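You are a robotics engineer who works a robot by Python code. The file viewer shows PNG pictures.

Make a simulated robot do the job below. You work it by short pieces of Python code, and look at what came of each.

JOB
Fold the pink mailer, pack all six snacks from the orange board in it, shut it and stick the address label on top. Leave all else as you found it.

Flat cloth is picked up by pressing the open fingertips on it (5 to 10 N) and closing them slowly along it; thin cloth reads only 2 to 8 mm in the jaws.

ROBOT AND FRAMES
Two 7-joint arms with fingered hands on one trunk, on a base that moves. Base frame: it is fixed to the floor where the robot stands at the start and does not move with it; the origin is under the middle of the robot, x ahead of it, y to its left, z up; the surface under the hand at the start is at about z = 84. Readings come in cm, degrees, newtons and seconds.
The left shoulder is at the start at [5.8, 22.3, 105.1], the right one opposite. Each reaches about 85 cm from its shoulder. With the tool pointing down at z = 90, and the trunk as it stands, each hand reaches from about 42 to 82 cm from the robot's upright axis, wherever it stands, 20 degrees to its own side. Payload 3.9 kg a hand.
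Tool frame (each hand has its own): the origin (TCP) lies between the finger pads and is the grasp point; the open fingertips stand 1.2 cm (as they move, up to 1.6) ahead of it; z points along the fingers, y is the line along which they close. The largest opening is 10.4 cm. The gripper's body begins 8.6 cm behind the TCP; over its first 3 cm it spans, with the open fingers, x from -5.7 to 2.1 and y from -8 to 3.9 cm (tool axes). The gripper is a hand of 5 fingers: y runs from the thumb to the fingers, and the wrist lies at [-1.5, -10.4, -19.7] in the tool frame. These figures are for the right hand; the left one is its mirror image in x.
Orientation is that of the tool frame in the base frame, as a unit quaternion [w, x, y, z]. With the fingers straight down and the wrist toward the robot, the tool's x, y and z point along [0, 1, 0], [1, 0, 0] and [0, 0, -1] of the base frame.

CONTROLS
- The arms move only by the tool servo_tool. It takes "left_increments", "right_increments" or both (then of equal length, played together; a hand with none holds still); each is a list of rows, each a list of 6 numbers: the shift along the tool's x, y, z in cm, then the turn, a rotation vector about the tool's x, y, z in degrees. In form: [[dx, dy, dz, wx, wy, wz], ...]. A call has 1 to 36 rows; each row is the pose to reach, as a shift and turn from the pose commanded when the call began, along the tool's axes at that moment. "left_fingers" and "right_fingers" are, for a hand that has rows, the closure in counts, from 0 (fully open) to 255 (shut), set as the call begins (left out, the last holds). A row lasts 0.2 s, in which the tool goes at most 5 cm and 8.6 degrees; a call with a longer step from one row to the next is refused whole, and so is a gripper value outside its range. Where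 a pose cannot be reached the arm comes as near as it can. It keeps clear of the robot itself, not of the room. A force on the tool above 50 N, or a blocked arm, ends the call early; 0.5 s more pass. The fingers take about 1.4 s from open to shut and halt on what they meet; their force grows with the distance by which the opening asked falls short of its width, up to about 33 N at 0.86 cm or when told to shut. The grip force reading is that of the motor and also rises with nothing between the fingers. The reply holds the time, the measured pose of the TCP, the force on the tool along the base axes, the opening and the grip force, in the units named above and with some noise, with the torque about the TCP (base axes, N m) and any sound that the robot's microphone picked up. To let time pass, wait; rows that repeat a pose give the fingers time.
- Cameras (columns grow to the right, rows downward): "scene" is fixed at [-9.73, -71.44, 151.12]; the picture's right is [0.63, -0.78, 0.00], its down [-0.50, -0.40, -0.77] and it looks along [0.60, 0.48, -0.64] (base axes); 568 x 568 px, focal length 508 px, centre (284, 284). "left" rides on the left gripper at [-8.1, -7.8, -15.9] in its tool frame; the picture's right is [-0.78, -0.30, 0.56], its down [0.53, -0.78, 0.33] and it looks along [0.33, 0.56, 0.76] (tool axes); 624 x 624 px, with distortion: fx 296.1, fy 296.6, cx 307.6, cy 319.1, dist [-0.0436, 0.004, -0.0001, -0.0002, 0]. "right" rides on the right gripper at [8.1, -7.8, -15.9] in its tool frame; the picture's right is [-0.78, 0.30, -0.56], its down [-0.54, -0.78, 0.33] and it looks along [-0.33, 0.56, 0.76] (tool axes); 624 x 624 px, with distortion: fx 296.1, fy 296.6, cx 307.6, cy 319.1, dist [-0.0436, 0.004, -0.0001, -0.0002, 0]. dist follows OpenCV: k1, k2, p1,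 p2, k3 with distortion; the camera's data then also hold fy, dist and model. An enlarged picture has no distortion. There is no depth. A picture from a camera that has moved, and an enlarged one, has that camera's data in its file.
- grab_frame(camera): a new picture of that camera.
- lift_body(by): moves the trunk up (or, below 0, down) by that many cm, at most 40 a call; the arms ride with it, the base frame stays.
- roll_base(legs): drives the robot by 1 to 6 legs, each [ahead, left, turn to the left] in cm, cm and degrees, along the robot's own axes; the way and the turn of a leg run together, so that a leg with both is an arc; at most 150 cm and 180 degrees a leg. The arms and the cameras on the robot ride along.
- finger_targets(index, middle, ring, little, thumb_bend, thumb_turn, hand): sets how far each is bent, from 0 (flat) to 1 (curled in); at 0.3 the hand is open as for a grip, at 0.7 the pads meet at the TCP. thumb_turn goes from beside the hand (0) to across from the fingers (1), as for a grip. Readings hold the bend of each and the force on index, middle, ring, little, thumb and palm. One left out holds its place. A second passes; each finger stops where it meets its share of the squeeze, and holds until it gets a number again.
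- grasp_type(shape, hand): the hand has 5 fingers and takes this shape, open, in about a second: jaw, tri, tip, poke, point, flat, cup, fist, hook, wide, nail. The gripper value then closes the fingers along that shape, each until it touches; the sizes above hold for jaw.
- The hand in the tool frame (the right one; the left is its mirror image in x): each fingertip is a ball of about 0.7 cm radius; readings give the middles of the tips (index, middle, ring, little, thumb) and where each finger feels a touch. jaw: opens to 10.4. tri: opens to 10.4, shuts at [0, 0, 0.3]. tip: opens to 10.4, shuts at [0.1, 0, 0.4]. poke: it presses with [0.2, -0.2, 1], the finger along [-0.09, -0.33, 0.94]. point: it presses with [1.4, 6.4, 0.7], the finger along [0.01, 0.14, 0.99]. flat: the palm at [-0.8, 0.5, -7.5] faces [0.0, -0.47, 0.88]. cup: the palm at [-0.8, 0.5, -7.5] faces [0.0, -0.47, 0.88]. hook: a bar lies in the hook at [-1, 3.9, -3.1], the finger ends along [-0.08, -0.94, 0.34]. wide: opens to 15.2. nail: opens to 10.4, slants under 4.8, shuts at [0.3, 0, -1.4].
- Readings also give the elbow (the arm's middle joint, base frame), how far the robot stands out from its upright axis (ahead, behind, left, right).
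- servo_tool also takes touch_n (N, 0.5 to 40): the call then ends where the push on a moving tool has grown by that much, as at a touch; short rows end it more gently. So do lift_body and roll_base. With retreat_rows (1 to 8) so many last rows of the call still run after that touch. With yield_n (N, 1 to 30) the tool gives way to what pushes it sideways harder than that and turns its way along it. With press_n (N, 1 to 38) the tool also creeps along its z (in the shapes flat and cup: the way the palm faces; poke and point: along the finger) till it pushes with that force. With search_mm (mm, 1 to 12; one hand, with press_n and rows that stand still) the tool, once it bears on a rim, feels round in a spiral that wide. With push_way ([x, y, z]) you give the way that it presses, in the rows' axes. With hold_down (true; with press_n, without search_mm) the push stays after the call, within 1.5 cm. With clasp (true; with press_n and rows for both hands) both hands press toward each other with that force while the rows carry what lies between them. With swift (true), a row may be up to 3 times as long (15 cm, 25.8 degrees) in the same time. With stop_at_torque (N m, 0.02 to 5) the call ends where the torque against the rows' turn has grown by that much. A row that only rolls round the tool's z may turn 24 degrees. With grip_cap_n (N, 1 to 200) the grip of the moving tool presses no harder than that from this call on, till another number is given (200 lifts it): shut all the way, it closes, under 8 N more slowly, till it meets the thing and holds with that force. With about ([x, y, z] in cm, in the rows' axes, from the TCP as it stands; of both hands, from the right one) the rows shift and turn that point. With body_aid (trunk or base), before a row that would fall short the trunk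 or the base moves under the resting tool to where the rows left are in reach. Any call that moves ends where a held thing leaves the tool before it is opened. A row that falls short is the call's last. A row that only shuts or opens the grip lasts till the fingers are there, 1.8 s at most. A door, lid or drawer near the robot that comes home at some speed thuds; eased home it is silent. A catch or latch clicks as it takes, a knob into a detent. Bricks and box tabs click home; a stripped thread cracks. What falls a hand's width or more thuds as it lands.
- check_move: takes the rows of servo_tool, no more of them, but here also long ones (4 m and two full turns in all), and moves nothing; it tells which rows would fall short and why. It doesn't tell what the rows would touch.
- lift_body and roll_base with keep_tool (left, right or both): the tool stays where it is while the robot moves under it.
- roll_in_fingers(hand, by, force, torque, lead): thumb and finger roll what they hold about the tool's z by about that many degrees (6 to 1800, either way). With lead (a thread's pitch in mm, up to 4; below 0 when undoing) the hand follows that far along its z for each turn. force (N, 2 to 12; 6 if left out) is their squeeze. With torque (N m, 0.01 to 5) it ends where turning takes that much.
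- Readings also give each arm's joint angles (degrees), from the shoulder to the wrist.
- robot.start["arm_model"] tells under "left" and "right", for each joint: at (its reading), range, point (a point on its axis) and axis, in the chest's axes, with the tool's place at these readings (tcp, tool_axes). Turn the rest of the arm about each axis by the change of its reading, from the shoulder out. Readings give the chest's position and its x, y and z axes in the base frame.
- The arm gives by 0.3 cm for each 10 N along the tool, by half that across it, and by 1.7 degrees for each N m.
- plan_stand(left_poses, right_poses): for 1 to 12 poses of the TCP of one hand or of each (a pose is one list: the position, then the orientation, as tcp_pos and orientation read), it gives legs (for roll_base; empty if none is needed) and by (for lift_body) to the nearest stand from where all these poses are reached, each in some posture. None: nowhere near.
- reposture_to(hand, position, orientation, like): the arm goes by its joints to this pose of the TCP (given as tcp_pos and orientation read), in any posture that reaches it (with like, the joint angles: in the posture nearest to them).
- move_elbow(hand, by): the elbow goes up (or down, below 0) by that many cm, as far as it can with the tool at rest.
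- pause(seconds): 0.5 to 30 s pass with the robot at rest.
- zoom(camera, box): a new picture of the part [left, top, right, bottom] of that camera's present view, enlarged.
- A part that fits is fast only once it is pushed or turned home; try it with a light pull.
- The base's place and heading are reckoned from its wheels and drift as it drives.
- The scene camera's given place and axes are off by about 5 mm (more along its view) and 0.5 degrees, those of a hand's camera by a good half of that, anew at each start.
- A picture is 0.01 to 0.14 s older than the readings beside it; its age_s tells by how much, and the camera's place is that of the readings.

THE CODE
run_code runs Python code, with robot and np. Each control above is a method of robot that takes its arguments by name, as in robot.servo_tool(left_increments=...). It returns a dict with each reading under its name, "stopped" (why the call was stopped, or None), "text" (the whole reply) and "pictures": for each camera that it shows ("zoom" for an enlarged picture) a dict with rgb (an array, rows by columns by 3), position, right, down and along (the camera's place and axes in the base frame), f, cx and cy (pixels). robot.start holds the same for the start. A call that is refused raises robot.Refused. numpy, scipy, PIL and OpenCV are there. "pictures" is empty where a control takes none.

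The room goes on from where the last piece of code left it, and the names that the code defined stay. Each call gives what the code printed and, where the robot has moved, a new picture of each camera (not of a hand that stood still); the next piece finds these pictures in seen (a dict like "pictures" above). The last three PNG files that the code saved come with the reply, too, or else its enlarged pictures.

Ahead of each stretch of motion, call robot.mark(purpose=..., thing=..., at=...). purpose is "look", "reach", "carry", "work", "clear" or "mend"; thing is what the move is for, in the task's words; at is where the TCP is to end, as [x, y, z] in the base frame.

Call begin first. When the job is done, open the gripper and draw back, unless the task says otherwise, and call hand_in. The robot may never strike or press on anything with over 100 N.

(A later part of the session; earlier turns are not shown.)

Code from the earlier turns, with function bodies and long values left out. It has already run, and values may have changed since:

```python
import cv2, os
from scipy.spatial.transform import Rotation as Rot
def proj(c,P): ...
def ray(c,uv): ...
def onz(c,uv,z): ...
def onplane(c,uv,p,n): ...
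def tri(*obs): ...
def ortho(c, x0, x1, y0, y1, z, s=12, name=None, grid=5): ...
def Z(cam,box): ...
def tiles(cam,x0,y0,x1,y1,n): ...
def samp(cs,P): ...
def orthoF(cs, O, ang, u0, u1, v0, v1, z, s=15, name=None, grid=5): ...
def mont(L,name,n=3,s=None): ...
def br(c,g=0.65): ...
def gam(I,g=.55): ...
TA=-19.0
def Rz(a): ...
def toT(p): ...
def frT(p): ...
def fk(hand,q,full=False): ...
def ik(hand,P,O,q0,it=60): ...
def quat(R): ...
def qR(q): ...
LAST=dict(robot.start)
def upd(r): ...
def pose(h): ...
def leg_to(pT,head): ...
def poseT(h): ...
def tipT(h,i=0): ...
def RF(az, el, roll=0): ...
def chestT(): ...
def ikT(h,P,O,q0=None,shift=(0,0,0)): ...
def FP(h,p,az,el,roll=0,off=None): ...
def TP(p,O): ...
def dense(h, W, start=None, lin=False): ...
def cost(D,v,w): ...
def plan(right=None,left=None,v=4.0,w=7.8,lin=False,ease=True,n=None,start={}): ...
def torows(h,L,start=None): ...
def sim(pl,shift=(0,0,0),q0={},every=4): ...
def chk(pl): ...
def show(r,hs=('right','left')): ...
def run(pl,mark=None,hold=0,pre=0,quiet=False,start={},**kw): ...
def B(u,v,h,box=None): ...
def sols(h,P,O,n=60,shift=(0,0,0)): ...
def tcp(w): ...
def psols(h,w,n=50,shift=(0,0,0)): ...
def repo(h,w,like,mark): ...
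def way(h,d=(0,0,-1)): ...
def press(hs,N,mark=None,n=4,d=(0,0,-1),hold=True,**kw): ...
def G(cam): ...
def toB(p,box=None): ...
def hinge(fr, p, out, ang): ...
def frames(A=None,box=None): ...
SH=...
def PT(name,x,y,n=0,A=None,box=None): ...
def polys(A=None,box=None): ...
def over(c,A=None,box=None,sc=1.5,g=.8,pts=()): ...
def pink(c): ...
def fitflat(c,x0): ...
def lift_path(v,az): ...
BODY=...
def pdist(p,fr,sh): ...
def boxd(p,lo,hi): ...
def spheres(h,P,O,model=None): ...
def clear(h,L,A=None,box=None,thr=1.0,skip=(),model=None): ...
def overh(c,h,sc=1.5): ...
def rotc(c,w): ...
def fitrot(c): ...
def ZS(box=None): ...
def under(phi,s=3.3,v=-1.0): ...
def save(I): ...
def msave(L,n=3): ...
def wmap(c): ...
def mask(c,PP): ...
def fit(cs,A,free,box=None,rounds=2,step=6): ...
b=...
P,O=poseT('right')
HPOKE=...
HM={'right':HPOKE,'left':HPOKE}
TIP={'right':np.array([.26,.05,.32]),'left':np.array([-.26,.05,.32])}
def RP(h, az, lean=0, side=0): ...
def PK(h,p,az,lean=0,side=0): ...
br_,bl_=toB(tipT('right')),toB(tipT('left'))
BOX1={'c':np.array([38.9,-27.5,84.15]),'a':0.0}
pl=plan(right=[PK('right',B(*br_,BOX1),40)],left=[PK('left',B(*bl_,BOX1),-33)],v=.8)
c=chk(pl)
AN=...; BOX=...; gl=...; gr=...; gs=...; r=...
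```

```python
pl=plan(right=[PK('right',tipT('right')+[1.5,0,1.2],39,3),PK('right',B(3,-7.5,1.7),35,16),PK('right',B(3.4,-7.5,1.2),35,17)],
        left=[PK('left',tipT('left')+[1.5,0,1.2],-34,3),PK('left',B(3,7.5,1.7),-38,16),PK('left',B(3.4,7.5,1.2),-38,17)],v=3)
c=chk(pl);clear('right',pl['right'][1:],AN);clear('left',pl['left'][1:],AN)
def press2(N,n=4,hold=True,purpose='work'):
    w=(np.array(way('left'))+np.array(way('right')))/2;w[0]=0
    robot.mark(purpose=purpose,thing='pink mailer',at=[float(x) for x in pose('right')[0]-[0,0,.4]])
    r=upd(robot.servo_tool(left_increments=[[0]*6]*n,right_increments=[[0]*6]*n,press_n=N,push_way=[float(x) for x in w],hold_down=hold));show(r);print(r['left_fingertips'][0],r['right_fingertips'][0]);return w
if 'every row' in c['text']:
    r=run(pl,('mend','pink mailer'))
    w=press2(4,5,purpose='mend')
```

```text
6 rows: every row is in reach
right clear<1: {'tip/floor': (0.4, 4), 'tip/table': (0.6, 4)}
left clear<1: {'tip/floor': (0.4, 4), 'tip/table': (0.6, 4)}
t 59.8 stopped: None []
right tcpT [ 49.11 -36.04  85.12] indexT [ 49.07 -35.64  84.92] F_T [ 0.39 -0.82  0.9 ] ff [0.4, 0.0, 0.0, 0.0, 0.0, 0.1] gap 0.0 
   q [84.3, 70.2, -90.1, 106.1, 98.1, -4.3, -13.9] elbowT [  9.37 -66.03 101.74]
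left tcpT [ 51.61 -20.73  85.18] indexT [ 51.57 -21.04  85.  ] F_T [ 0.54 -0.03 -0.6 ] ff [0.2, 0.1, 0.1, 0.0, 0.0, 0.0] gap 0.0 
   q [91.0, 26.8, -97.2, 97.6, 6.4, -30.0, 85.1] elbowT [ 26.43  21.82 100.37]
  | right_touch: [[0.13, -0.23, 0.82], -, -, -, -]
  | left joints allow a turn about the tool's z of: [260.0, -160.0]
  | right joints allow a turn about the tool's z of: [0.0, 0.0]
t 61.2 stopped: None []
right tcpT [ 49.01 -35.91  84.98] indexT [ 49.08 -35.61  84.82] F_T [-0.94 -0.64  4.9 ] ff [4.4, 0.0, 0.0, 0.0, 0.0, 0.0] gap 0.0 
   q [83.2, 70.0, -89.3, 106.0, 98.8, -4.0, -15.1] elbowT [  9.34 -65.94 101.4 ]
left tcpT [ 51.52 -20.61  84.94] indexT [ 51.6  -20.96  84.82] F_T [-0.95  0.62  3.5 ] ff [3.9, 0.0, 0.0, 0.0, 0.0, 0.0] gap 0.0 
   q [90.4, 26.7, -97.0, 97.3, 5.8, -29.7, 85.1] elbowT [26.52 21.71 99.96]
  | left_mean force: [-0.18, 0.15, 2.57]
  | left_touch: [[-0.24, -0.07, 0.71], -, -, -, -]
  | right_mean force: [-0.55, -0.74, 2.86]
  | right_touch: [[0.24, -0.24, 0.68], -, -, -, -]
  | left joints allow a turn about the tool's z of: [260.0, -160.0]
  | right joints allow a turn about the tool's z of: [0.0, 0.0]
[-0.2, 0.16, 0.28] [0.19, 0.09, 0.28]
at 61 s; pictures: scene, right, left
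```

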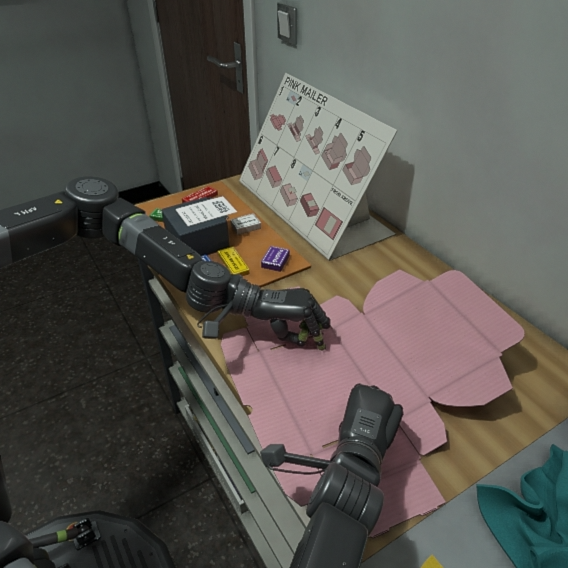

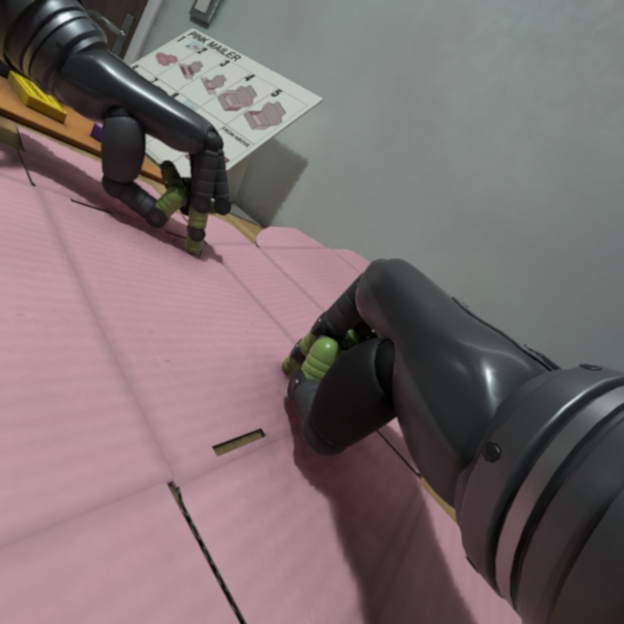

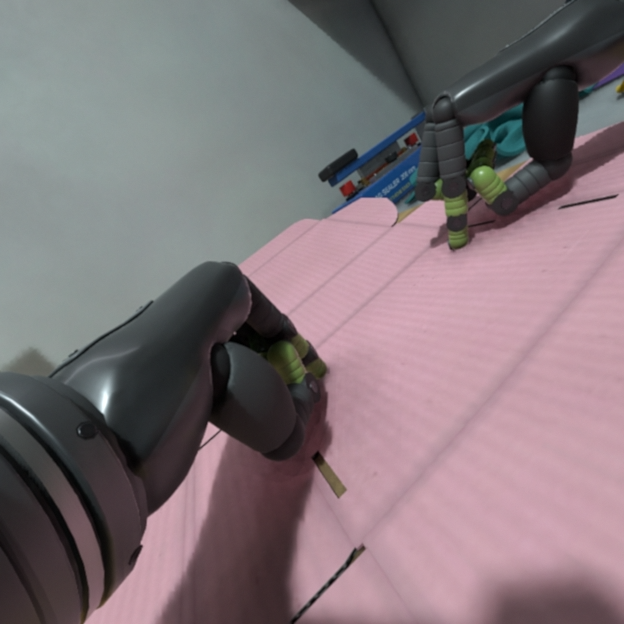

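```python
br_,bl_=toB(tipT('right')),toB(tipT('left'));print(br_,bl_)
pl=plan(right=[PK('right',B(*br_,BOX1),38,17)],left=[PK('left',B(*bl_,BOX1),-35,17)],v=.8)
c=chk(pl)
if 'every row' in c['text']:
    r=run(pl,('work','pink mailer'),hold=2,press_n=4,push_way=[float(x) for x in w]);print(r['left_fingertips'][0],r['right_fingertips'][0])
    gs=ZS([170,220,530,568]);gl=G('left');gr=G('right')
    AN,BOX=fit([gs,gl,gr],{'Bk':18},['x','y','a','Bk'],{'c':np.array([40.5,-27.6,84.15]),'a':-2.})
    msave([over(gs,AN,sc=1.4),over(gr,AN,sc=1.3)]);print(toB(tipT('right')),toB(tipT('left')))
```

```text
[ 3.28 -7.37  0.67] [3.34 7.49 0.67]
14 rows: every row is in reach
t 64.7 stopped: None []
right tcpT [ 42.21 -35.18  84.92] indexT [ 42.27 -34.87  84.76] F_T [1.64 0.14 4.8 ] ff [4.4, 0.0, 0.0, 0.0, 0.0, 0.0] gap 0.0 
   q [83.5, 78.7, -93.2, 118.3, 89.0, -0.6, -7.6] elbowT [  5.1  -67.59 102.59]
left tcpT [ 42.35 -19.94  84.94] indexT [ 42.39 -20.24  84.73] F_T [ 0.98 -0.09  4.8 ] ff [4.8, 0.1, 0.1, 0.1, 0.0, 0.0] gap 0.0 
   q [83.5, 31.7, -93.6, 118.8, -0.7, -49.9, 85.5] elbowT [24.48 24.39 96.79]
  | left_mean force: [1.42, -1.32, 4.37]
  | left_touch: [[-0.23, -0.36, 0.73], -, -, -, -]
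  | right_mean force: [1.74, -0.41, 4.31]
  | right_touch: [[0.24, -0.25, 0.71], -, -, -, -]
  | left joints allow a turn about the tool's z of: [220.0, -110.0]
  | right joints allow a turn about the tool's z of: [0.0, 0.0]
[-0.2, 0.04, 0.31] [0.19, 0.09, 0.28]
{'Bk': np.float64(17.1)} [ 45.09 -27.61  84.15] -8.2
[-1.75 -7.6   0.61] [-3.72  6.9   0.58]
at 65 s; pictures: scene, right, left, p007.png
```

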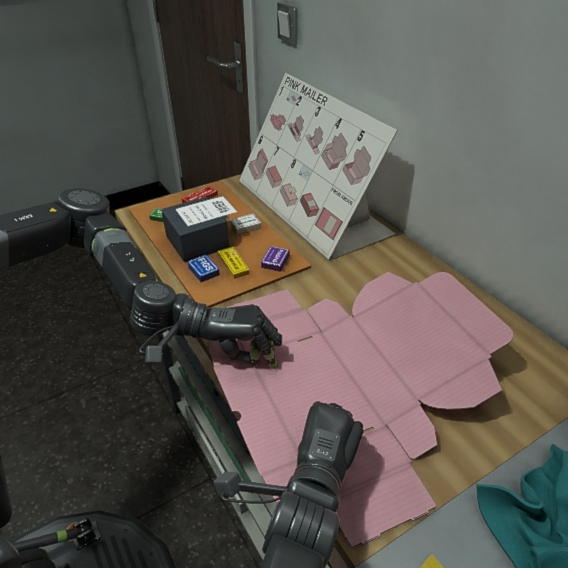

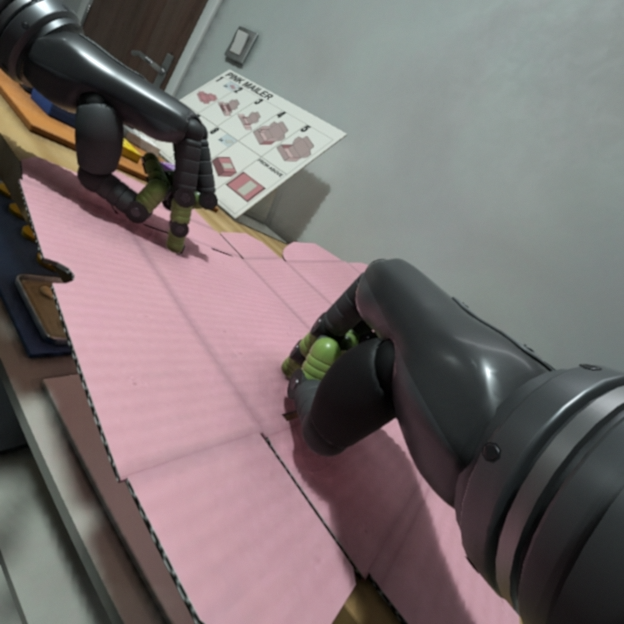

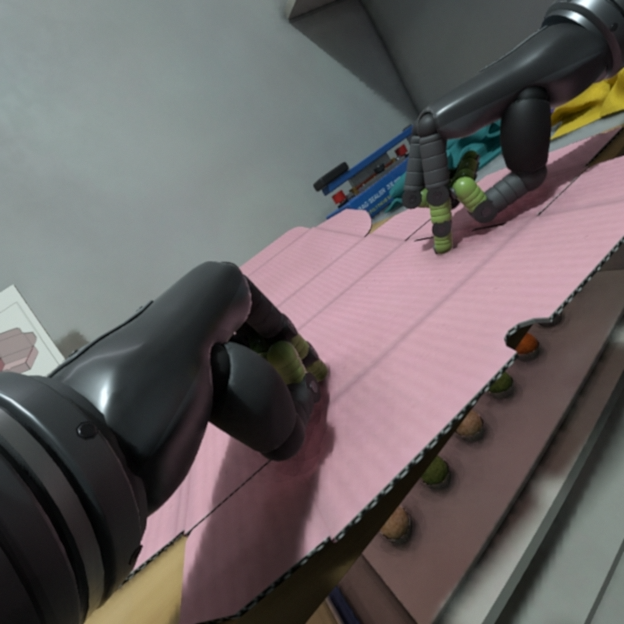

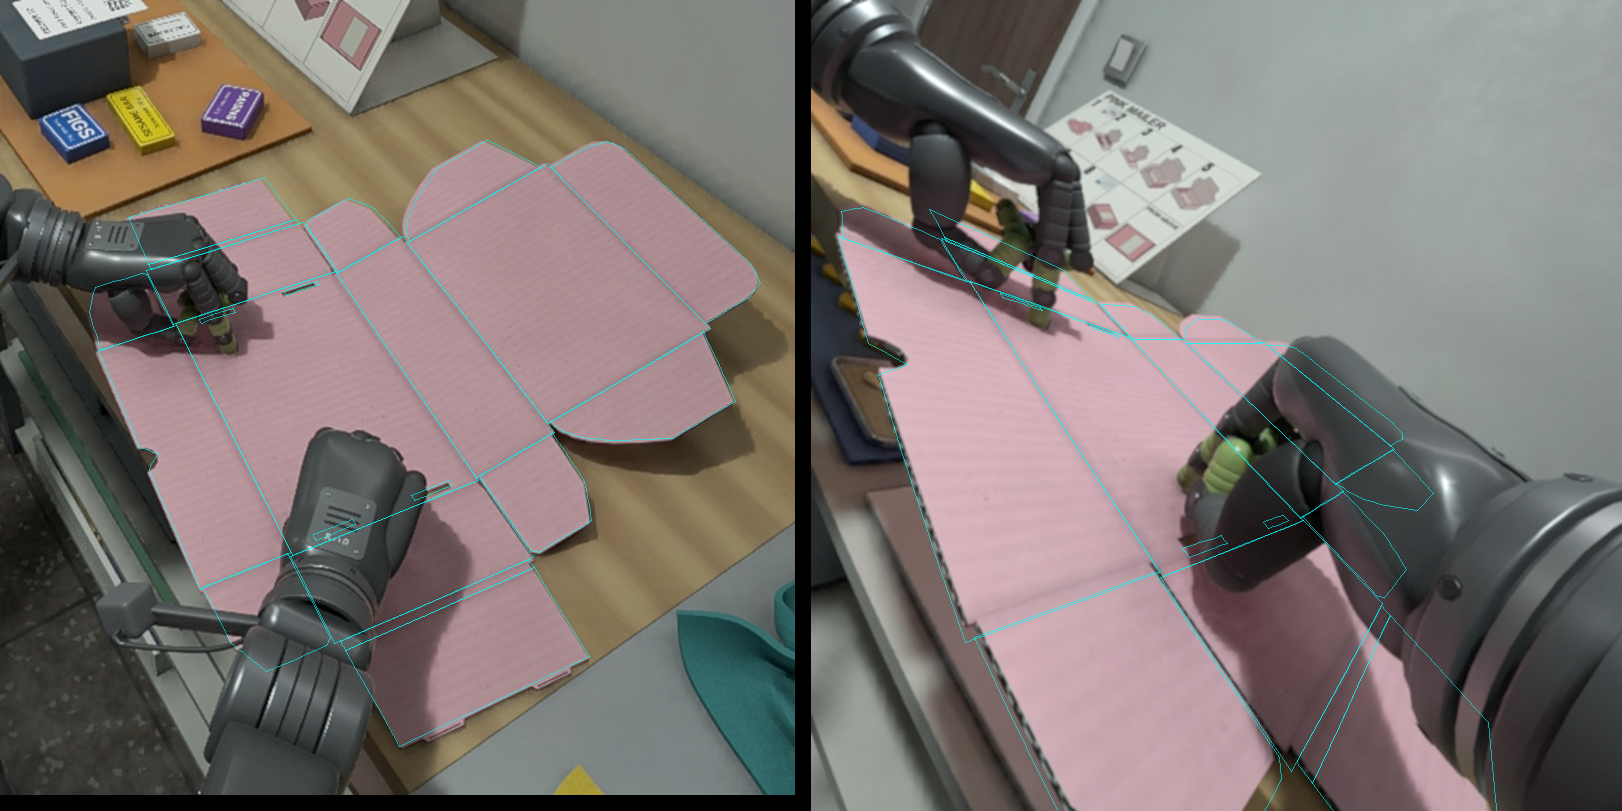

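```python
pl=plan(right=[PK('right',tipT('right')+[0,0,2],38,15),TP([38,-50,93],RF(50,32))],left=[PK('left',tipT('left')+[0,0,1.5],-33,15),PK('left',B(.3,3,2.6)-[6,0,0],-20,12)],v=3.5)
c=chk(pl);clear('right',pl['right'][1:],AN)
if 'every row' in c['text']:
    r=run(pl,('reach','pink mailer'),quiet=True)
    r=upd(robot.grasp_type(shape='flat',hand='right'))
    robot.mark(purpose='reach',thing='pink mailer',at=[float(v) for v in pose('left')[0]+frT([6,0,0])])
    r=upd(robot.roll_base(legs=[leg_to([-3,-13.7],TA)]));show(r);print(r['right_fingertips'],r['robot x, y, heading'])
    gs=ZS([170,220,530,568]);gl=G('left');gr=G('right')
    AN,BOX=fit([gl,gr],{'Bk':18},['x','y','a','Bk'])
    msave([over(gs,AN,sc=1.4),over(gr,AN,sc=1.3)]);print(toB(tipT('right')),toB(tipT('left')))
```

```text
8 rows: every row is in reach
right clear<1: {}
t 69.0 stopped: None []
right tcpT [ 43.84 -50.18  92.84] indexT [ 48.62 -42.9   96.94] F_T [-0.75 -0.89  0.4 ] ff [0.0, 0.1, 0.0, 0.0, 0.0, 0.1] gap 0.0 
   q [93.3, 87.0, -74.4, 103.3, 121.3, -58.4, -39.6] elbowT [  6.3  -68.36 105.36]
left tcpT [ 45.73 -24.45  86.65] indexT [ 45.83 -24.73  86.42] F_T [-0.79  0.15 -0.4 ] ff [0.0, 0.0, 0.1, 0.1, 0.0, 0.0] gap 0.0 
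   q [86.2, 14.2, -91.7, 118.4, 8.1, -82.2, 88.7] elbowT [34.23 14.62 97.68]
[[1.1, 9.33, -2.14], [-1.06, 10.68, -2.01], [-3.21, 9.6, -2.28], [-5.49, 7.7, -3.53], [3.97, 5.63, -4.74]] [-6.98, -11.52, -19.1]
{'Bk': np.float64(17.4)} [ 44.94 -27.47  84.15] -7.8
[  5.73 -14.79  12.79] [0.52 2.84 2.27]
at 69 s; pictures: scene, right, left, p008.png
```

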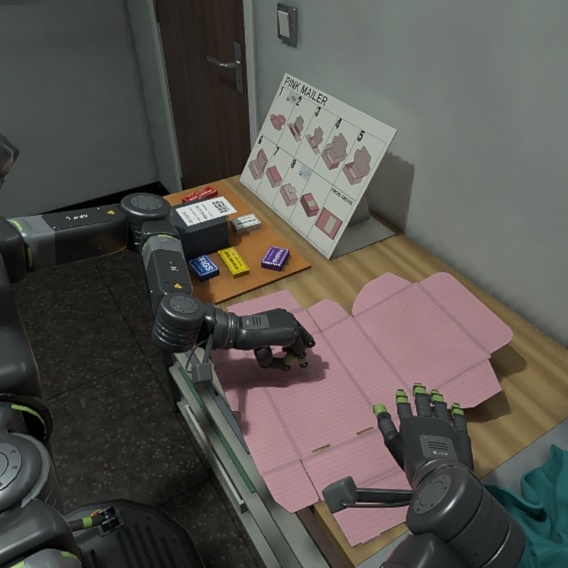

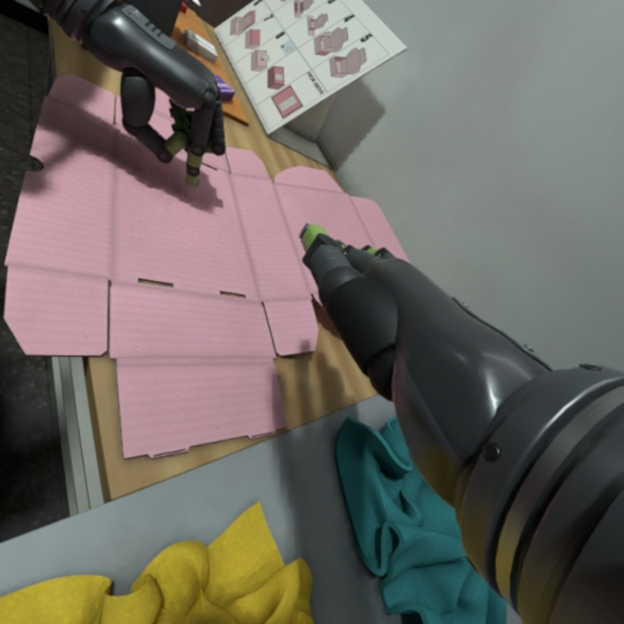

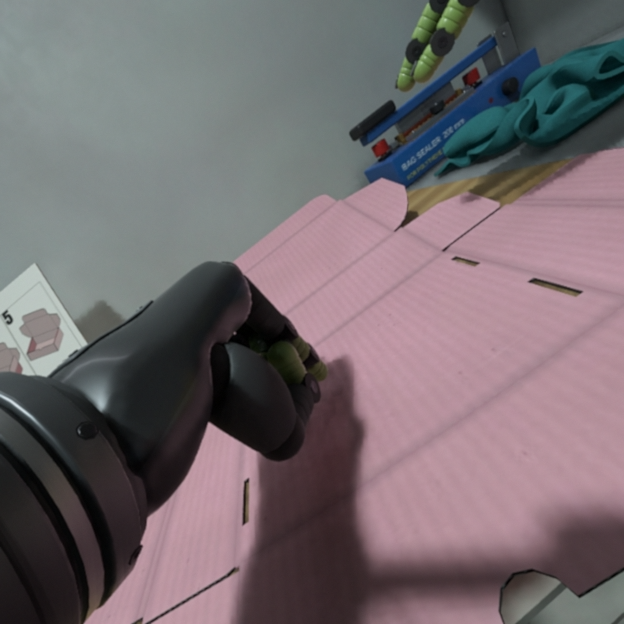

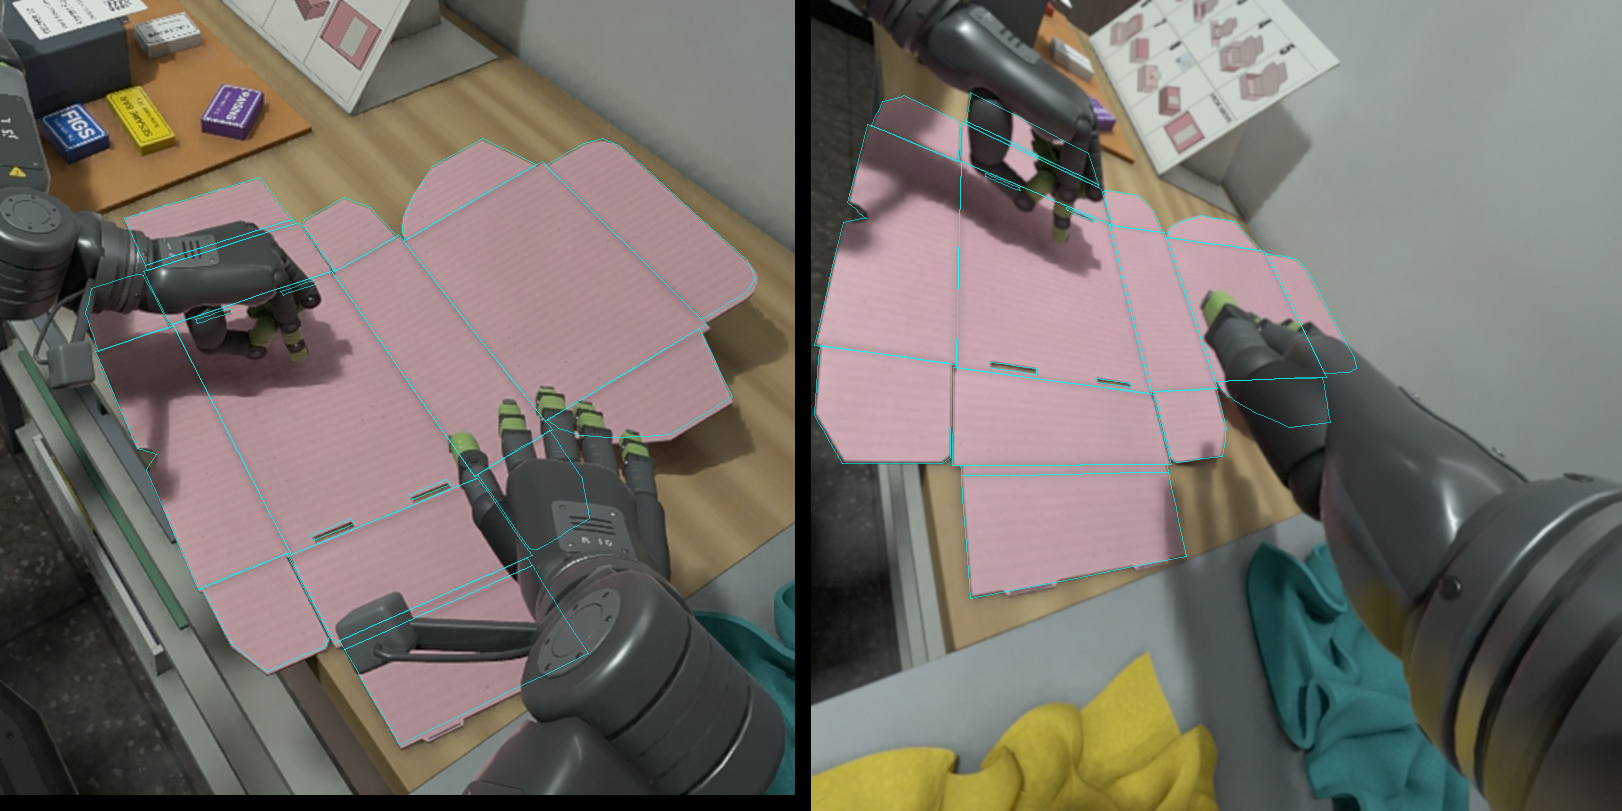

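```python
FT=np.array(LAST['right_fingertips'])
HFLAT=list(BODY)
for i,x0 in enumerate((.7,-1.1,-2.8,-4.6)):
    t=FT[i];m=np.array([x0,3.3 if i<3 else 2.8,-8.3 if i<3 else -8.7]);d=np.array([0,.707,-.707])
    HFLAT+=[('tip',tuple(t),.7),('fing',tuple(m+.78*(t-m)+.4*d),.85),('fing',tuple(m+.5*(t-m)+.7*d),.95),('fing',tuple(m+.25*(t-m)+.4*d),.9),('mcp',tuple(m),1.15)]
HFLAT+=[('thumb',tuple(FT[4]),.8),('thumb',(3.9,3.6,-5.9),1.0),('thumb',(3.3,.8,-7.6),1.2),('thumb',(2,-2,-10),1.7)]
HM['right']=HFLAT
def RB(f,nd):
    f=f/np.linalg.norm(f);nd=nd-f*(nd@f);nd=nd/np.linalg.norm(nd);c=s=np.sqrt(.5)
    return np.stack([np.cross(nd,f),c*f+s*nd,s*f-c*nd],1)
def LP(al,s,v,n,sg,ep):
    o,es,ev,nn=frames({'Bk':al})['Bk'];sg,ep=np.radians([sg,ep])
    f=ev*np.cos(sg)*np.cos(ep)+es*np.sin(sg)*np.cos(ep)-nn*np.sin(ep)
    return (o+s*es+v*ev+n*nn,RB(f,-nn),FT[1])
Went=[(np.array([52,-50,96.]),RF(52,26,90),FT[1]),LP(17.4,15.2,-19.5,-.3,25,30),LP(17.4,16,-16.5,-2.6,25,27),LP(17.4,16.8,-11.5,-3.2,25,25)]
pl1=plan(right=Went,v=3.5);q1=sim(pl1,every=5);clear('right',pl1['right'],AN,thr=1.2);chk(pl1)
arc=[(30,16.5,-10.5,-2.4,21,21),(50,15,-9.5,-1.8,12,14),(70,12.5,-8.5,-1.3,0,8),(90,9.5,-7.5,-1.0,-13,3),(108,7.6,-7,-.95,-20,0),(125,7.2,-7,-.95,-22,-1)]
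pl2=plan(right=[LP(*a) for a in arc],v=2.2,start={'right':pl1['right'][-1]});sim(pl2,q0=q1,every=5)
for a in arc: print(a[0],end=' ');clear('right',[tcp(LP(*a))],{'Bk':a[0]},thr=.6)
wl=PK('left',B(.2,3,.65),-20,12)
for al in(115,125,130):clear('left',[tcp(wl)],{'Bk':al},thr=2,skip=('floor','F'))
```

```text
right 0 [ 93.  88. -75. 103. 123. -59. -37.] err 0.0 elbow [  6. -69. 105.] wrist [ 36. -63. 110.]
right 5 [ 92.  91. -76. 100. 135. -61. -12.] err 0.0 elbow [  4. -69. 105.] wrist [ 35. -66. 108.]
right 10 [ 91.  91. -76.  97. 146. -62.  17.] err 0.0 elbow [  4. -69. 105.] wrist [ 34. -68. 108.]
right 15 [ 90.  86. -77.  91. 153. -59.  49.] err 0.0 elbow [  7. -68. 105.] wrist [ 38. -68. 107.]
right 20 [ 91.  74. -81.  77. 157. -52.  79.] err 0.0 elbow [ 13. -67. 104.] wrist [ 44. -68. 104.]
right 25 [ 79.  59. -73.  68. 163. -46.  76.] err 0.0 elbow [ 20. -63.  99.] wrist [ 50. -61.  96.]
right clear<1.2: {'fing/wR': (-0.4, 24), 'tip/wR': (-0.1, 23), 'fing/cloth': (1.0, 22), 'palm/cloth': (1.0, 23), 'tip/lid': (1.2, 25)}
26 rows: every row is in reach
right 0 [ 76.  60. -69.  69. 163. -47.  73.] err 0.0 elbow [ 20. -63.  98.] wrist [ 50. -61.  96.]
right 5 [ 59.  60. -44.  73. 163. -66.  42.] err 0.0 elbow [ 17. -64.  95.] wrist [ 48. -63.  96.]
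right 10 [ 58.  64. -41.  80. 152. -80.  17.] err 0.0 elbow [ 16. -65.  96.] wrist [ 46. -63.  99.]
right 15 [ 46.  76. -38. 100. 142. -65. -13.] err 0.0 elbow [ 10. -67.  98.] wrist [ 39. -60.  99.]
right 17 [ 40.  79. -37. 104. 144. -59. -23.] err 0.0 elbow [  8. -68.  99.] wrist [ 37. -59.  98.]
30 right clear<0.6: {'fing/wR': (-0.8, 0), 'tip/wR': (-0.5, 0), 'tip/lid': (0.5, 0)}
50 right clear<0.6: {'fing/wR': (-0.9, 0), 'tip/wR': (-0.8, 0), 'tip/lid': (0.2, 0)}
70 right clear<0.6: {'fing/wR': (-0.8, 0), 'tip/wR': (-0.6, 0), 'tip/lid': (-0.5, 0), 'thumb/wR': (0.2, 0), 'fing/lid': (0.4, 0)}
90 right clear<0.6: {'fing/wR': (-0.8, 0), 'tip/lid': (-0.7, 0), 'tip/eBR': (-0.6, 0), 'fing/eBR': (-0.6, 0), 'fing/lid': (-0.5, 0), 'mcp/wR': (-0.3, 0), 'tip/Bk': (-0.1, 0), 'thumb/wR': (0.0, 0), 'tip/wR': (0.3, 0)}
108 right clear<0.6: {'mcp/wR': (-1.1, 0), 'tip/lid': (-0.7, 0), 'tip/eBR': (-0.7, 0), 'fing/eBR': (-0.6, 0), 'fing/lid': (-0.4, 0), 'fing/wR': (-0.4, 0), 'tip/Bk': (-0.4, 0), 'fing/Bk': (-0.2, 0), 'thumb/wR': (-0.2, 0), 'thumb/lid': (-0.1, 0)}
125 right clear<0.6: {'mcp/wR': (-0.9, 0), 'tip/eBR': (-0.8, 0), 'tip/lid': (-0.7, 0), 'fing/eBR': (-0.5, 0), 'fing/lid': (-0.4, 0), 'tip/Bk': (-0.4, 0), 'fing/wR': (-0.3, 0), 'thumb/lid': (-0.3, 0), 'thumb/wR': (-0.3, 0), 'fing/Bk': (-0.2, 0)}
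left clear<2: {'tip/table': (0.1, 0), 'thumb/table': (1.1, 0), 'knuck/lid': (1.4, 0), 'knuck/Bk': (1.5, 0), 'dip/table': (1.7, 0)}
left clear<2: {'knuck/lid': (-0.3, 0), 'tip/table': (0.1, 0), 'mcp/lid': (0.4, 0), 'knuck/wL': (0.4, 0), 'knuck/Bk': (0.5, 0), 'thumb/table': (1.1, 0), 'palm/lid': (1.5, 0), 'prox/lid': (1.5, 0), 'palm/wL': (1.7, 0), 'dip/table': (1.7, 0)}
left clear<2: {'knuck/lid': (-1.1, 0), 'mcp/lid': (-0.7, 0), 'tip/table': (0.1, 0), 'knuck/Bk': (0.1, 0), 'knuck/wL': (0.1, 0), 'palm/lid': (0.2, 0), 'palm/wL': (0.6, 0), 'prox/lid': (0.6, 0), 'thumb/table': (1.1, 0), 'dip/table': (1.7, 0), 'pip/lid': (1.7, 0)}
at 69 s; pictures: scene
```

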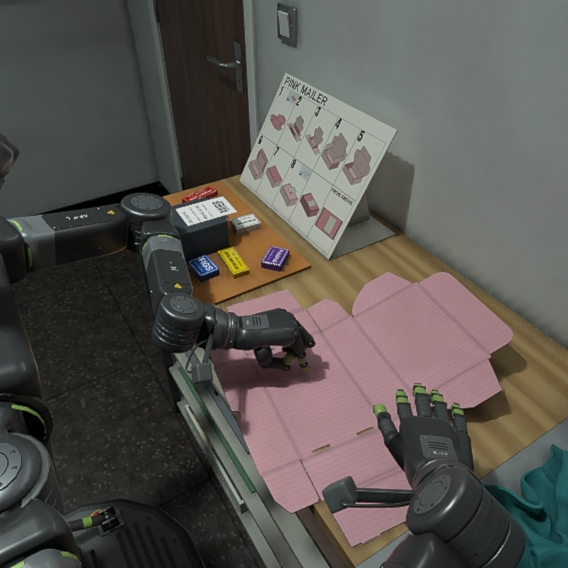

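```python
def gap(h,P,O,A,panels,side=-1):
    F=frames(A);out={}
    for n,c,r in spheres(h,P,O):
        for pn in panels:
            o,ex,ey,nn=F[pn];d=c-o;s=cv2.pointPolygonTest(np.array(SH[pn],np.float32),(float(d@ex),float(d@ey)),True)
            if s>-r*.95:
                g=side*(d@nn)-np.sqrt(r*r-min(s,0)**2)-(.15 if side<0 else 0)
                if g<out.get(pn,(9,))[0]:out[pn]=(round(float(g),2),n)
    return out
def LPc(al,s,v,sg,ep,flex=.5):
    g=gap('right',*tcp(LP(al,s,v,0,sg,ep)),{'Bk':al},('Bk','lid','wR','eBR'))
    n=min(x[0]+(flex if k in('wR','eBR') else 0) for k,x in g.items());print(al,round(n,2),{k:(round(x[0]-n,1),x[1]) for k,x in g.items()})
    return LP(al,s,v,n,sg,ep)
arcW=[LPc(*a) for a in[(30,16.5,-10.5,21,20),(50,15,-9.3,12,11),(70,12.5,-8.3,0,3),(90,9.3,-7.5,-13,-4),(108,7.3,-7,-20,-7),(122,7.0,-7,-22,-8)]]
Went=[(np.array([52,-50,97.]),RF(52,28,90),FT[1]),LP(17.4,15.2,-19.8,.2,25,31),LP(17.4,16,-16.7,-2.9,25,27),LP(17.4,16.8,-12,-3.5,25,24)]
pl1=plan(right=Went,left=[PK('left',B(-1,-1.5,2),-13,14),PK('left',B(-1,-1.5,1.25),-13,14)],v=3.5)
clear('right',pl1['right'],AN,thr=1.2);c=chk(pl1)
if 'every row' in c['text']:
    r=run(pl1,('reach','pink mailer'))
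    r=press(('left',),14,('work','pink mailer'),n=5);print(r['left_fingertips'][0])
    gs=ZS([170,220,530,568]);gl=G('left');gr=G('right')
    AN,BOX=fit([gs,gl,gr],{'Bk':18},['x','y','a','Bk'],rounds=1)
    msave([over(gs,AN,sc=1.4),over(gr,AN,sc=1.3)])
```

```text
30 -2.98 {'wR': (-0.5, 'fing'), 'lid': (1.3, 'tip')}
50 -1.99 {'lid': (0.3, 'tip'), 'wR': (-0.5, 'fing')}
70 -3.23 {'lid': (1.5, 'tip'), 'wR': (-0.5, 'thumb')}
90 -2.36 {'lid': (0.7, 'tip'), 'wR': (-0.5, 'thumb'), 'eBR': (0.7, 'tip')}
108 -2.41 {'lid': (0.7, 'thumb'), 'wR': (-0.5, 'thumb'), 'Bk': (1.1, 'tip'), 'eBR': (0.9, 'tip')}
122 -2.3 {'lid': (0.5, 'thumb'), 'wR': (-0.5, 'thumb'), 'Bk': (1.0, 'tip'), 'eBR': (0.9, 'tip')}
right clear<1.2: {'fing/wR': (0.1, 25), 'tip/wR': (0.4, 24), 'palm/cloth': (0.6, 23), 'fing/cloth': (0.9, 22), 'mcp/cloth': (1.1, 23), 'tip/table': (1.1, 25)}
26 rows: every row is in reach
t 74.6 stopped: None []
right tcpT [ 63.84 -44.36  96.07] indexT [ 68.39 -44.22  87.44] F_T [-0.44 -0.57 -0.7 ] ff [0.0, 0.1, 0.0, 0.2, 0.0, 0.0] gap 0.0 
   q [67.4, 56.0, -53.3, 66.0, 149.5, -50.4, 81.6] elbowT [ 19.6  -62.25  95.63]
left tcpT [ 43.54 -28.53  85.64] indexT [ 43.68 -28.79  85.42] F_T [0.38 0.45 0.2 ] ff [0.1, 0.0, 0.0, 0.1, 0.0, 0.1] gap 0.0 
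   q [83.2, 1.9, -94.1, 112.9, 2.2, -95.4, 93.6] elbowT [34.25  7.81 95.57]
  | right_touch: [-, -, -, [-5.4, 6.37, -4.01], -]
  | left joints allow a turn about the tool's z of: [120.0, -30.0]
  | right joints allow a turn about the tool's z of: [40.0, -140.0]
t 75.8 stopped: None []
left tcpT [ 43.34 -28.41  84.99] indexT [ 43.51 -28.67  84.74] F_T [-1.72  1.63 14.  ] ff [14.3, 0.0, 0.0, 0.1, 0.0, 0.0] gap 0.0 
   q [82.0, 2.1, -95.1, 112.4, 0.2, -94.6, 94.3] elbowT [34.05  7.86 95.25]
  | left_mean force: [-0.72, 1.42, 8.57]
  | left_touch: [[-0.12, -0.12, 0.64], -, -, -, -]
  | right_mean force: [0.04, 0.01, -0.6]
  | left joints allow a turn about the tool's z of: [120.0, -50.0]
[-0.19, 0.04, 0.35]
{'Bk': np.float64(19.0)} [ 45.03 -27.07  84.15] -5.2
at 76 s; pictures: scene, right, left, p009.png
```

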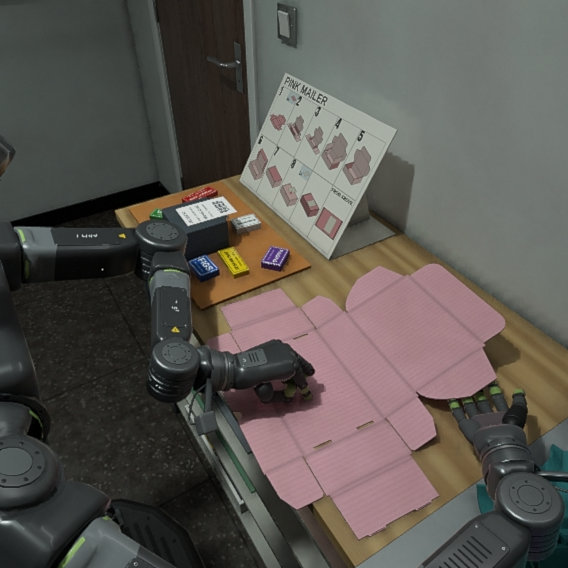

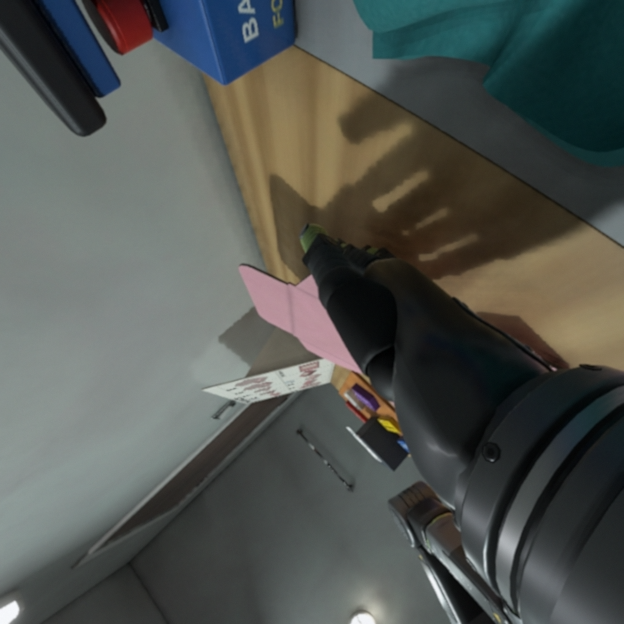

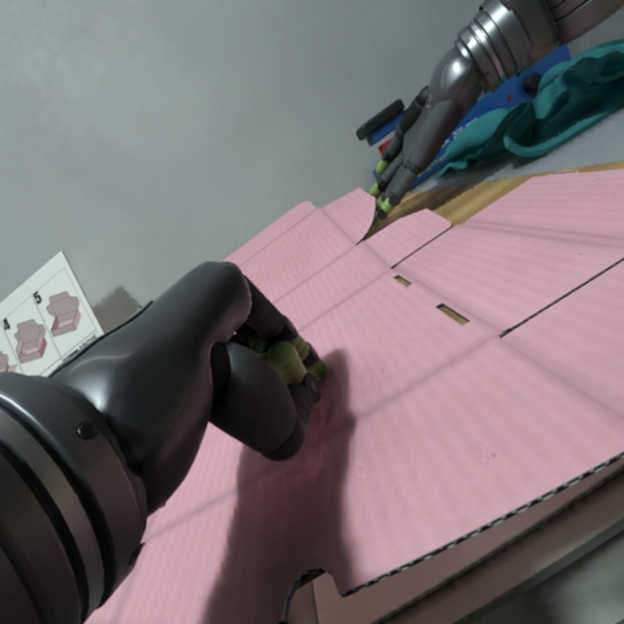

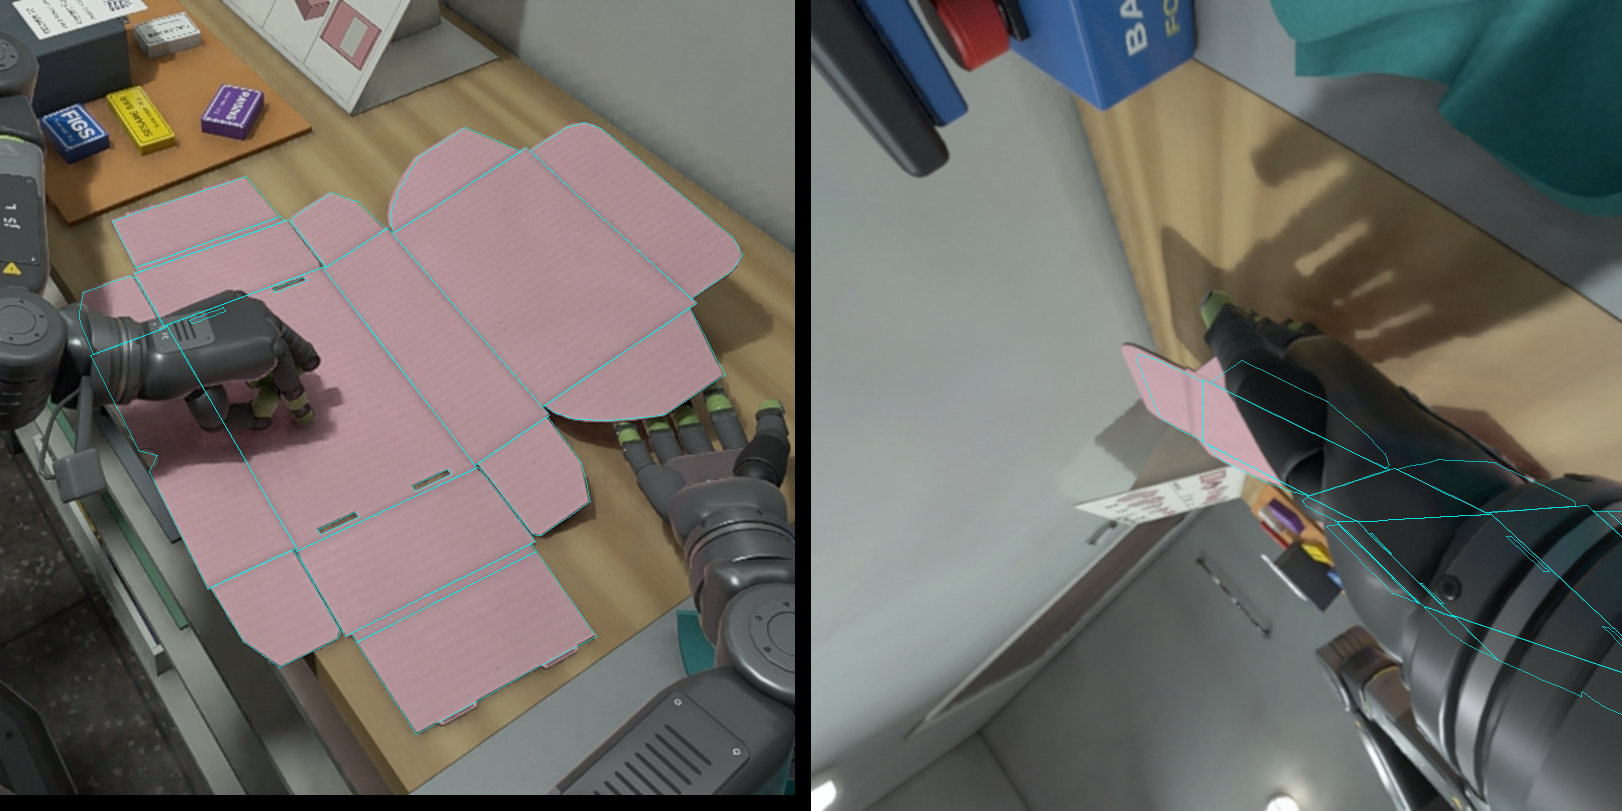

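```python
def LP(al,s,v,n,sg,ep,lag=0):
    o,es,ev,nn=frames({'Bk':al})['Bk'];sg,ep,lag=np.radians([sg,ep,lag])
    f=ev*np.cos(sg)*np.cos(ep)+es*np.sin(sg)*np.cos(ep)-nn*np.sin(ep)
    return (o+s*es+v*ev+n*nn,RB(f,-nn*np.cos(lag)-es*np.sin(lag)),FT[1])
def LPc(al,s,v,sg,ep,lag,flex=.5):
    g=gap('right',*tcp(LP(al,s,v,0,sg,ep,lag)),{'Bk':al},('Bk','lid','wR','eBR'))
    n=min(x[0]+(flex if k in('wR','eBR') else 0) for k,x in g.items());print(al,round(n,2),{k:(round(x[0]-n,1),x[1]) for k,x in g.items()})
    return LP(al,s,v,n,sg,ep,lag)
arcW=[LPc(*a) for a in[(24,16.5,-11.8,23,22,0),(35,16,-10.3,19,17,2),(52,14.5,-9.3,11,10,5),(72,12,-8.3,0,2,8),(95,8.8,-7.3,-14,-5,10)]]
pl2=plan(right=arcW,v=2.0);c=chk(pl2);clear('right',pl2['right'],skip=list(SH),thr=1.2)
if 'every row' in c['text']:
    r=run(pl2,('work','pink mailer'),hold=1);show(r,('left',));print(r['right_fingertips'])
    gs=ZS([170,130,530,540]);gl=G('left');gr=G('right')
    AN,BOX=fit([gs,gl,gr],{'Bk':90},['x','y','a','Bk','lid','wR'],rounds=2)
    msave([over(gs,AN,sc=1.4),over(gr,AN,sc=1.3)])
```

```text
24 -2.83 {'wR': (-0.5, 'fing')}
35 -2.59 {'wR': (-0.5, 'fing'), 'lid': (0.9, 'tip')}
52 -2.29 {'lid': (0.5, 'tip'), 'wR': (-0.5, 'tip')}
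72 -2.36 {'lid': (0.6, 'tip'), 'wR': (-0.5, 'thumb')}
95 -1.92 {'lid': (0.2, 'tip'), 'wR': (0.1, 'thumb'), 'Bk': (0.0, 'tip'), 'eBR': (-0.4, 'tip')}
14 rows: every row is in reach
right clear<1.2: {'J6/cloth': (0.5, 6)}
t 78.5 stopped: stopped in row 7 (right hand): the arm was blocked (forearm on something outside); the commanded pose is now the measured one []
right tcpT [ 56.67 -42.68 101.16] indexT [ 64.52 -40.69  95.7 ] F_T [ 0.73 -0.59 -1.4 ] ff [0.0, 0.1, 0.0, 1.7, 0.1, 0.0] gap 0.0 
   q [58.0, 48.8, -29.3, 63.2, 147.8, -72.7, 57.0] elbowT [ 20.59 -59.98  91.54]
  | left_touch: [[-0.21, -0.3, 0.71], -, -, -, -]
  | right_touch: [-, -, -, [-5.37, 5.44, -4.99], -]
  | right joints allow a turn about the tool's z of: [50.0, -120.0]
  | the right forearm leant on something, up to 66 N
  | hardest press of base, trunk or arm so far: 35 N
  | stops so far: 1
  | stopped in row 7 (right hand): the arm was blocked (forearm on something outside); the commanded pose is now the measured one
t 78.5 stopped: stopped in row 7 (right hand): the arm was blocked (forearm on something outside); the commanded pose is now the measured one []
left tcpT [ 43.51 -28.5   85.1 ] indexT [ 43.49 -28.82  84.81] F_T [-1.53  0.74  4.3 ] ff [4.8, 0.0, 0.0, 0.1, 0.1, 0.0] gap 0.0 
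   q [82.2, 2.0, -94.8, 112.7, 0.2, -95.0, 94.1] elbowT [34.05  7.86 95.25]
  | left_touch: [[-0.21, -0.3, 0.71], -, -, -, -]
  | right_touch: [-, -, -, [-5.37, 5.44, -4.99], -]
  | right joints allow a turn about the tool's z of: [50.0, -120.0]
  | the right forearm leant on something, up to 66 N
  | hardest press of base, trunk or arm so far: 35 N
  | stops so far: 1
  | stopped in row 7 (right hand): the arm was blocked (forearm on something outside); the commanded pose is now the measured one
[[1.16, 9.44, -2.22], [-1.06, 10.68, -2.01], [-3.21, 9.6, -2.28], [-5.43, 7.51, -3.56], [3.97, 5.63, -4.74]]
{'Bk': np.float64(50.5), 'lid': np.float64(-3.3), 'wR': np.float64(10.6)} [ 45.05 -27.17  84.15] -6.1
at 78 s; hardest press of base, trunk or arm so far: 35 N; pictures: scene, right, p010.png
```

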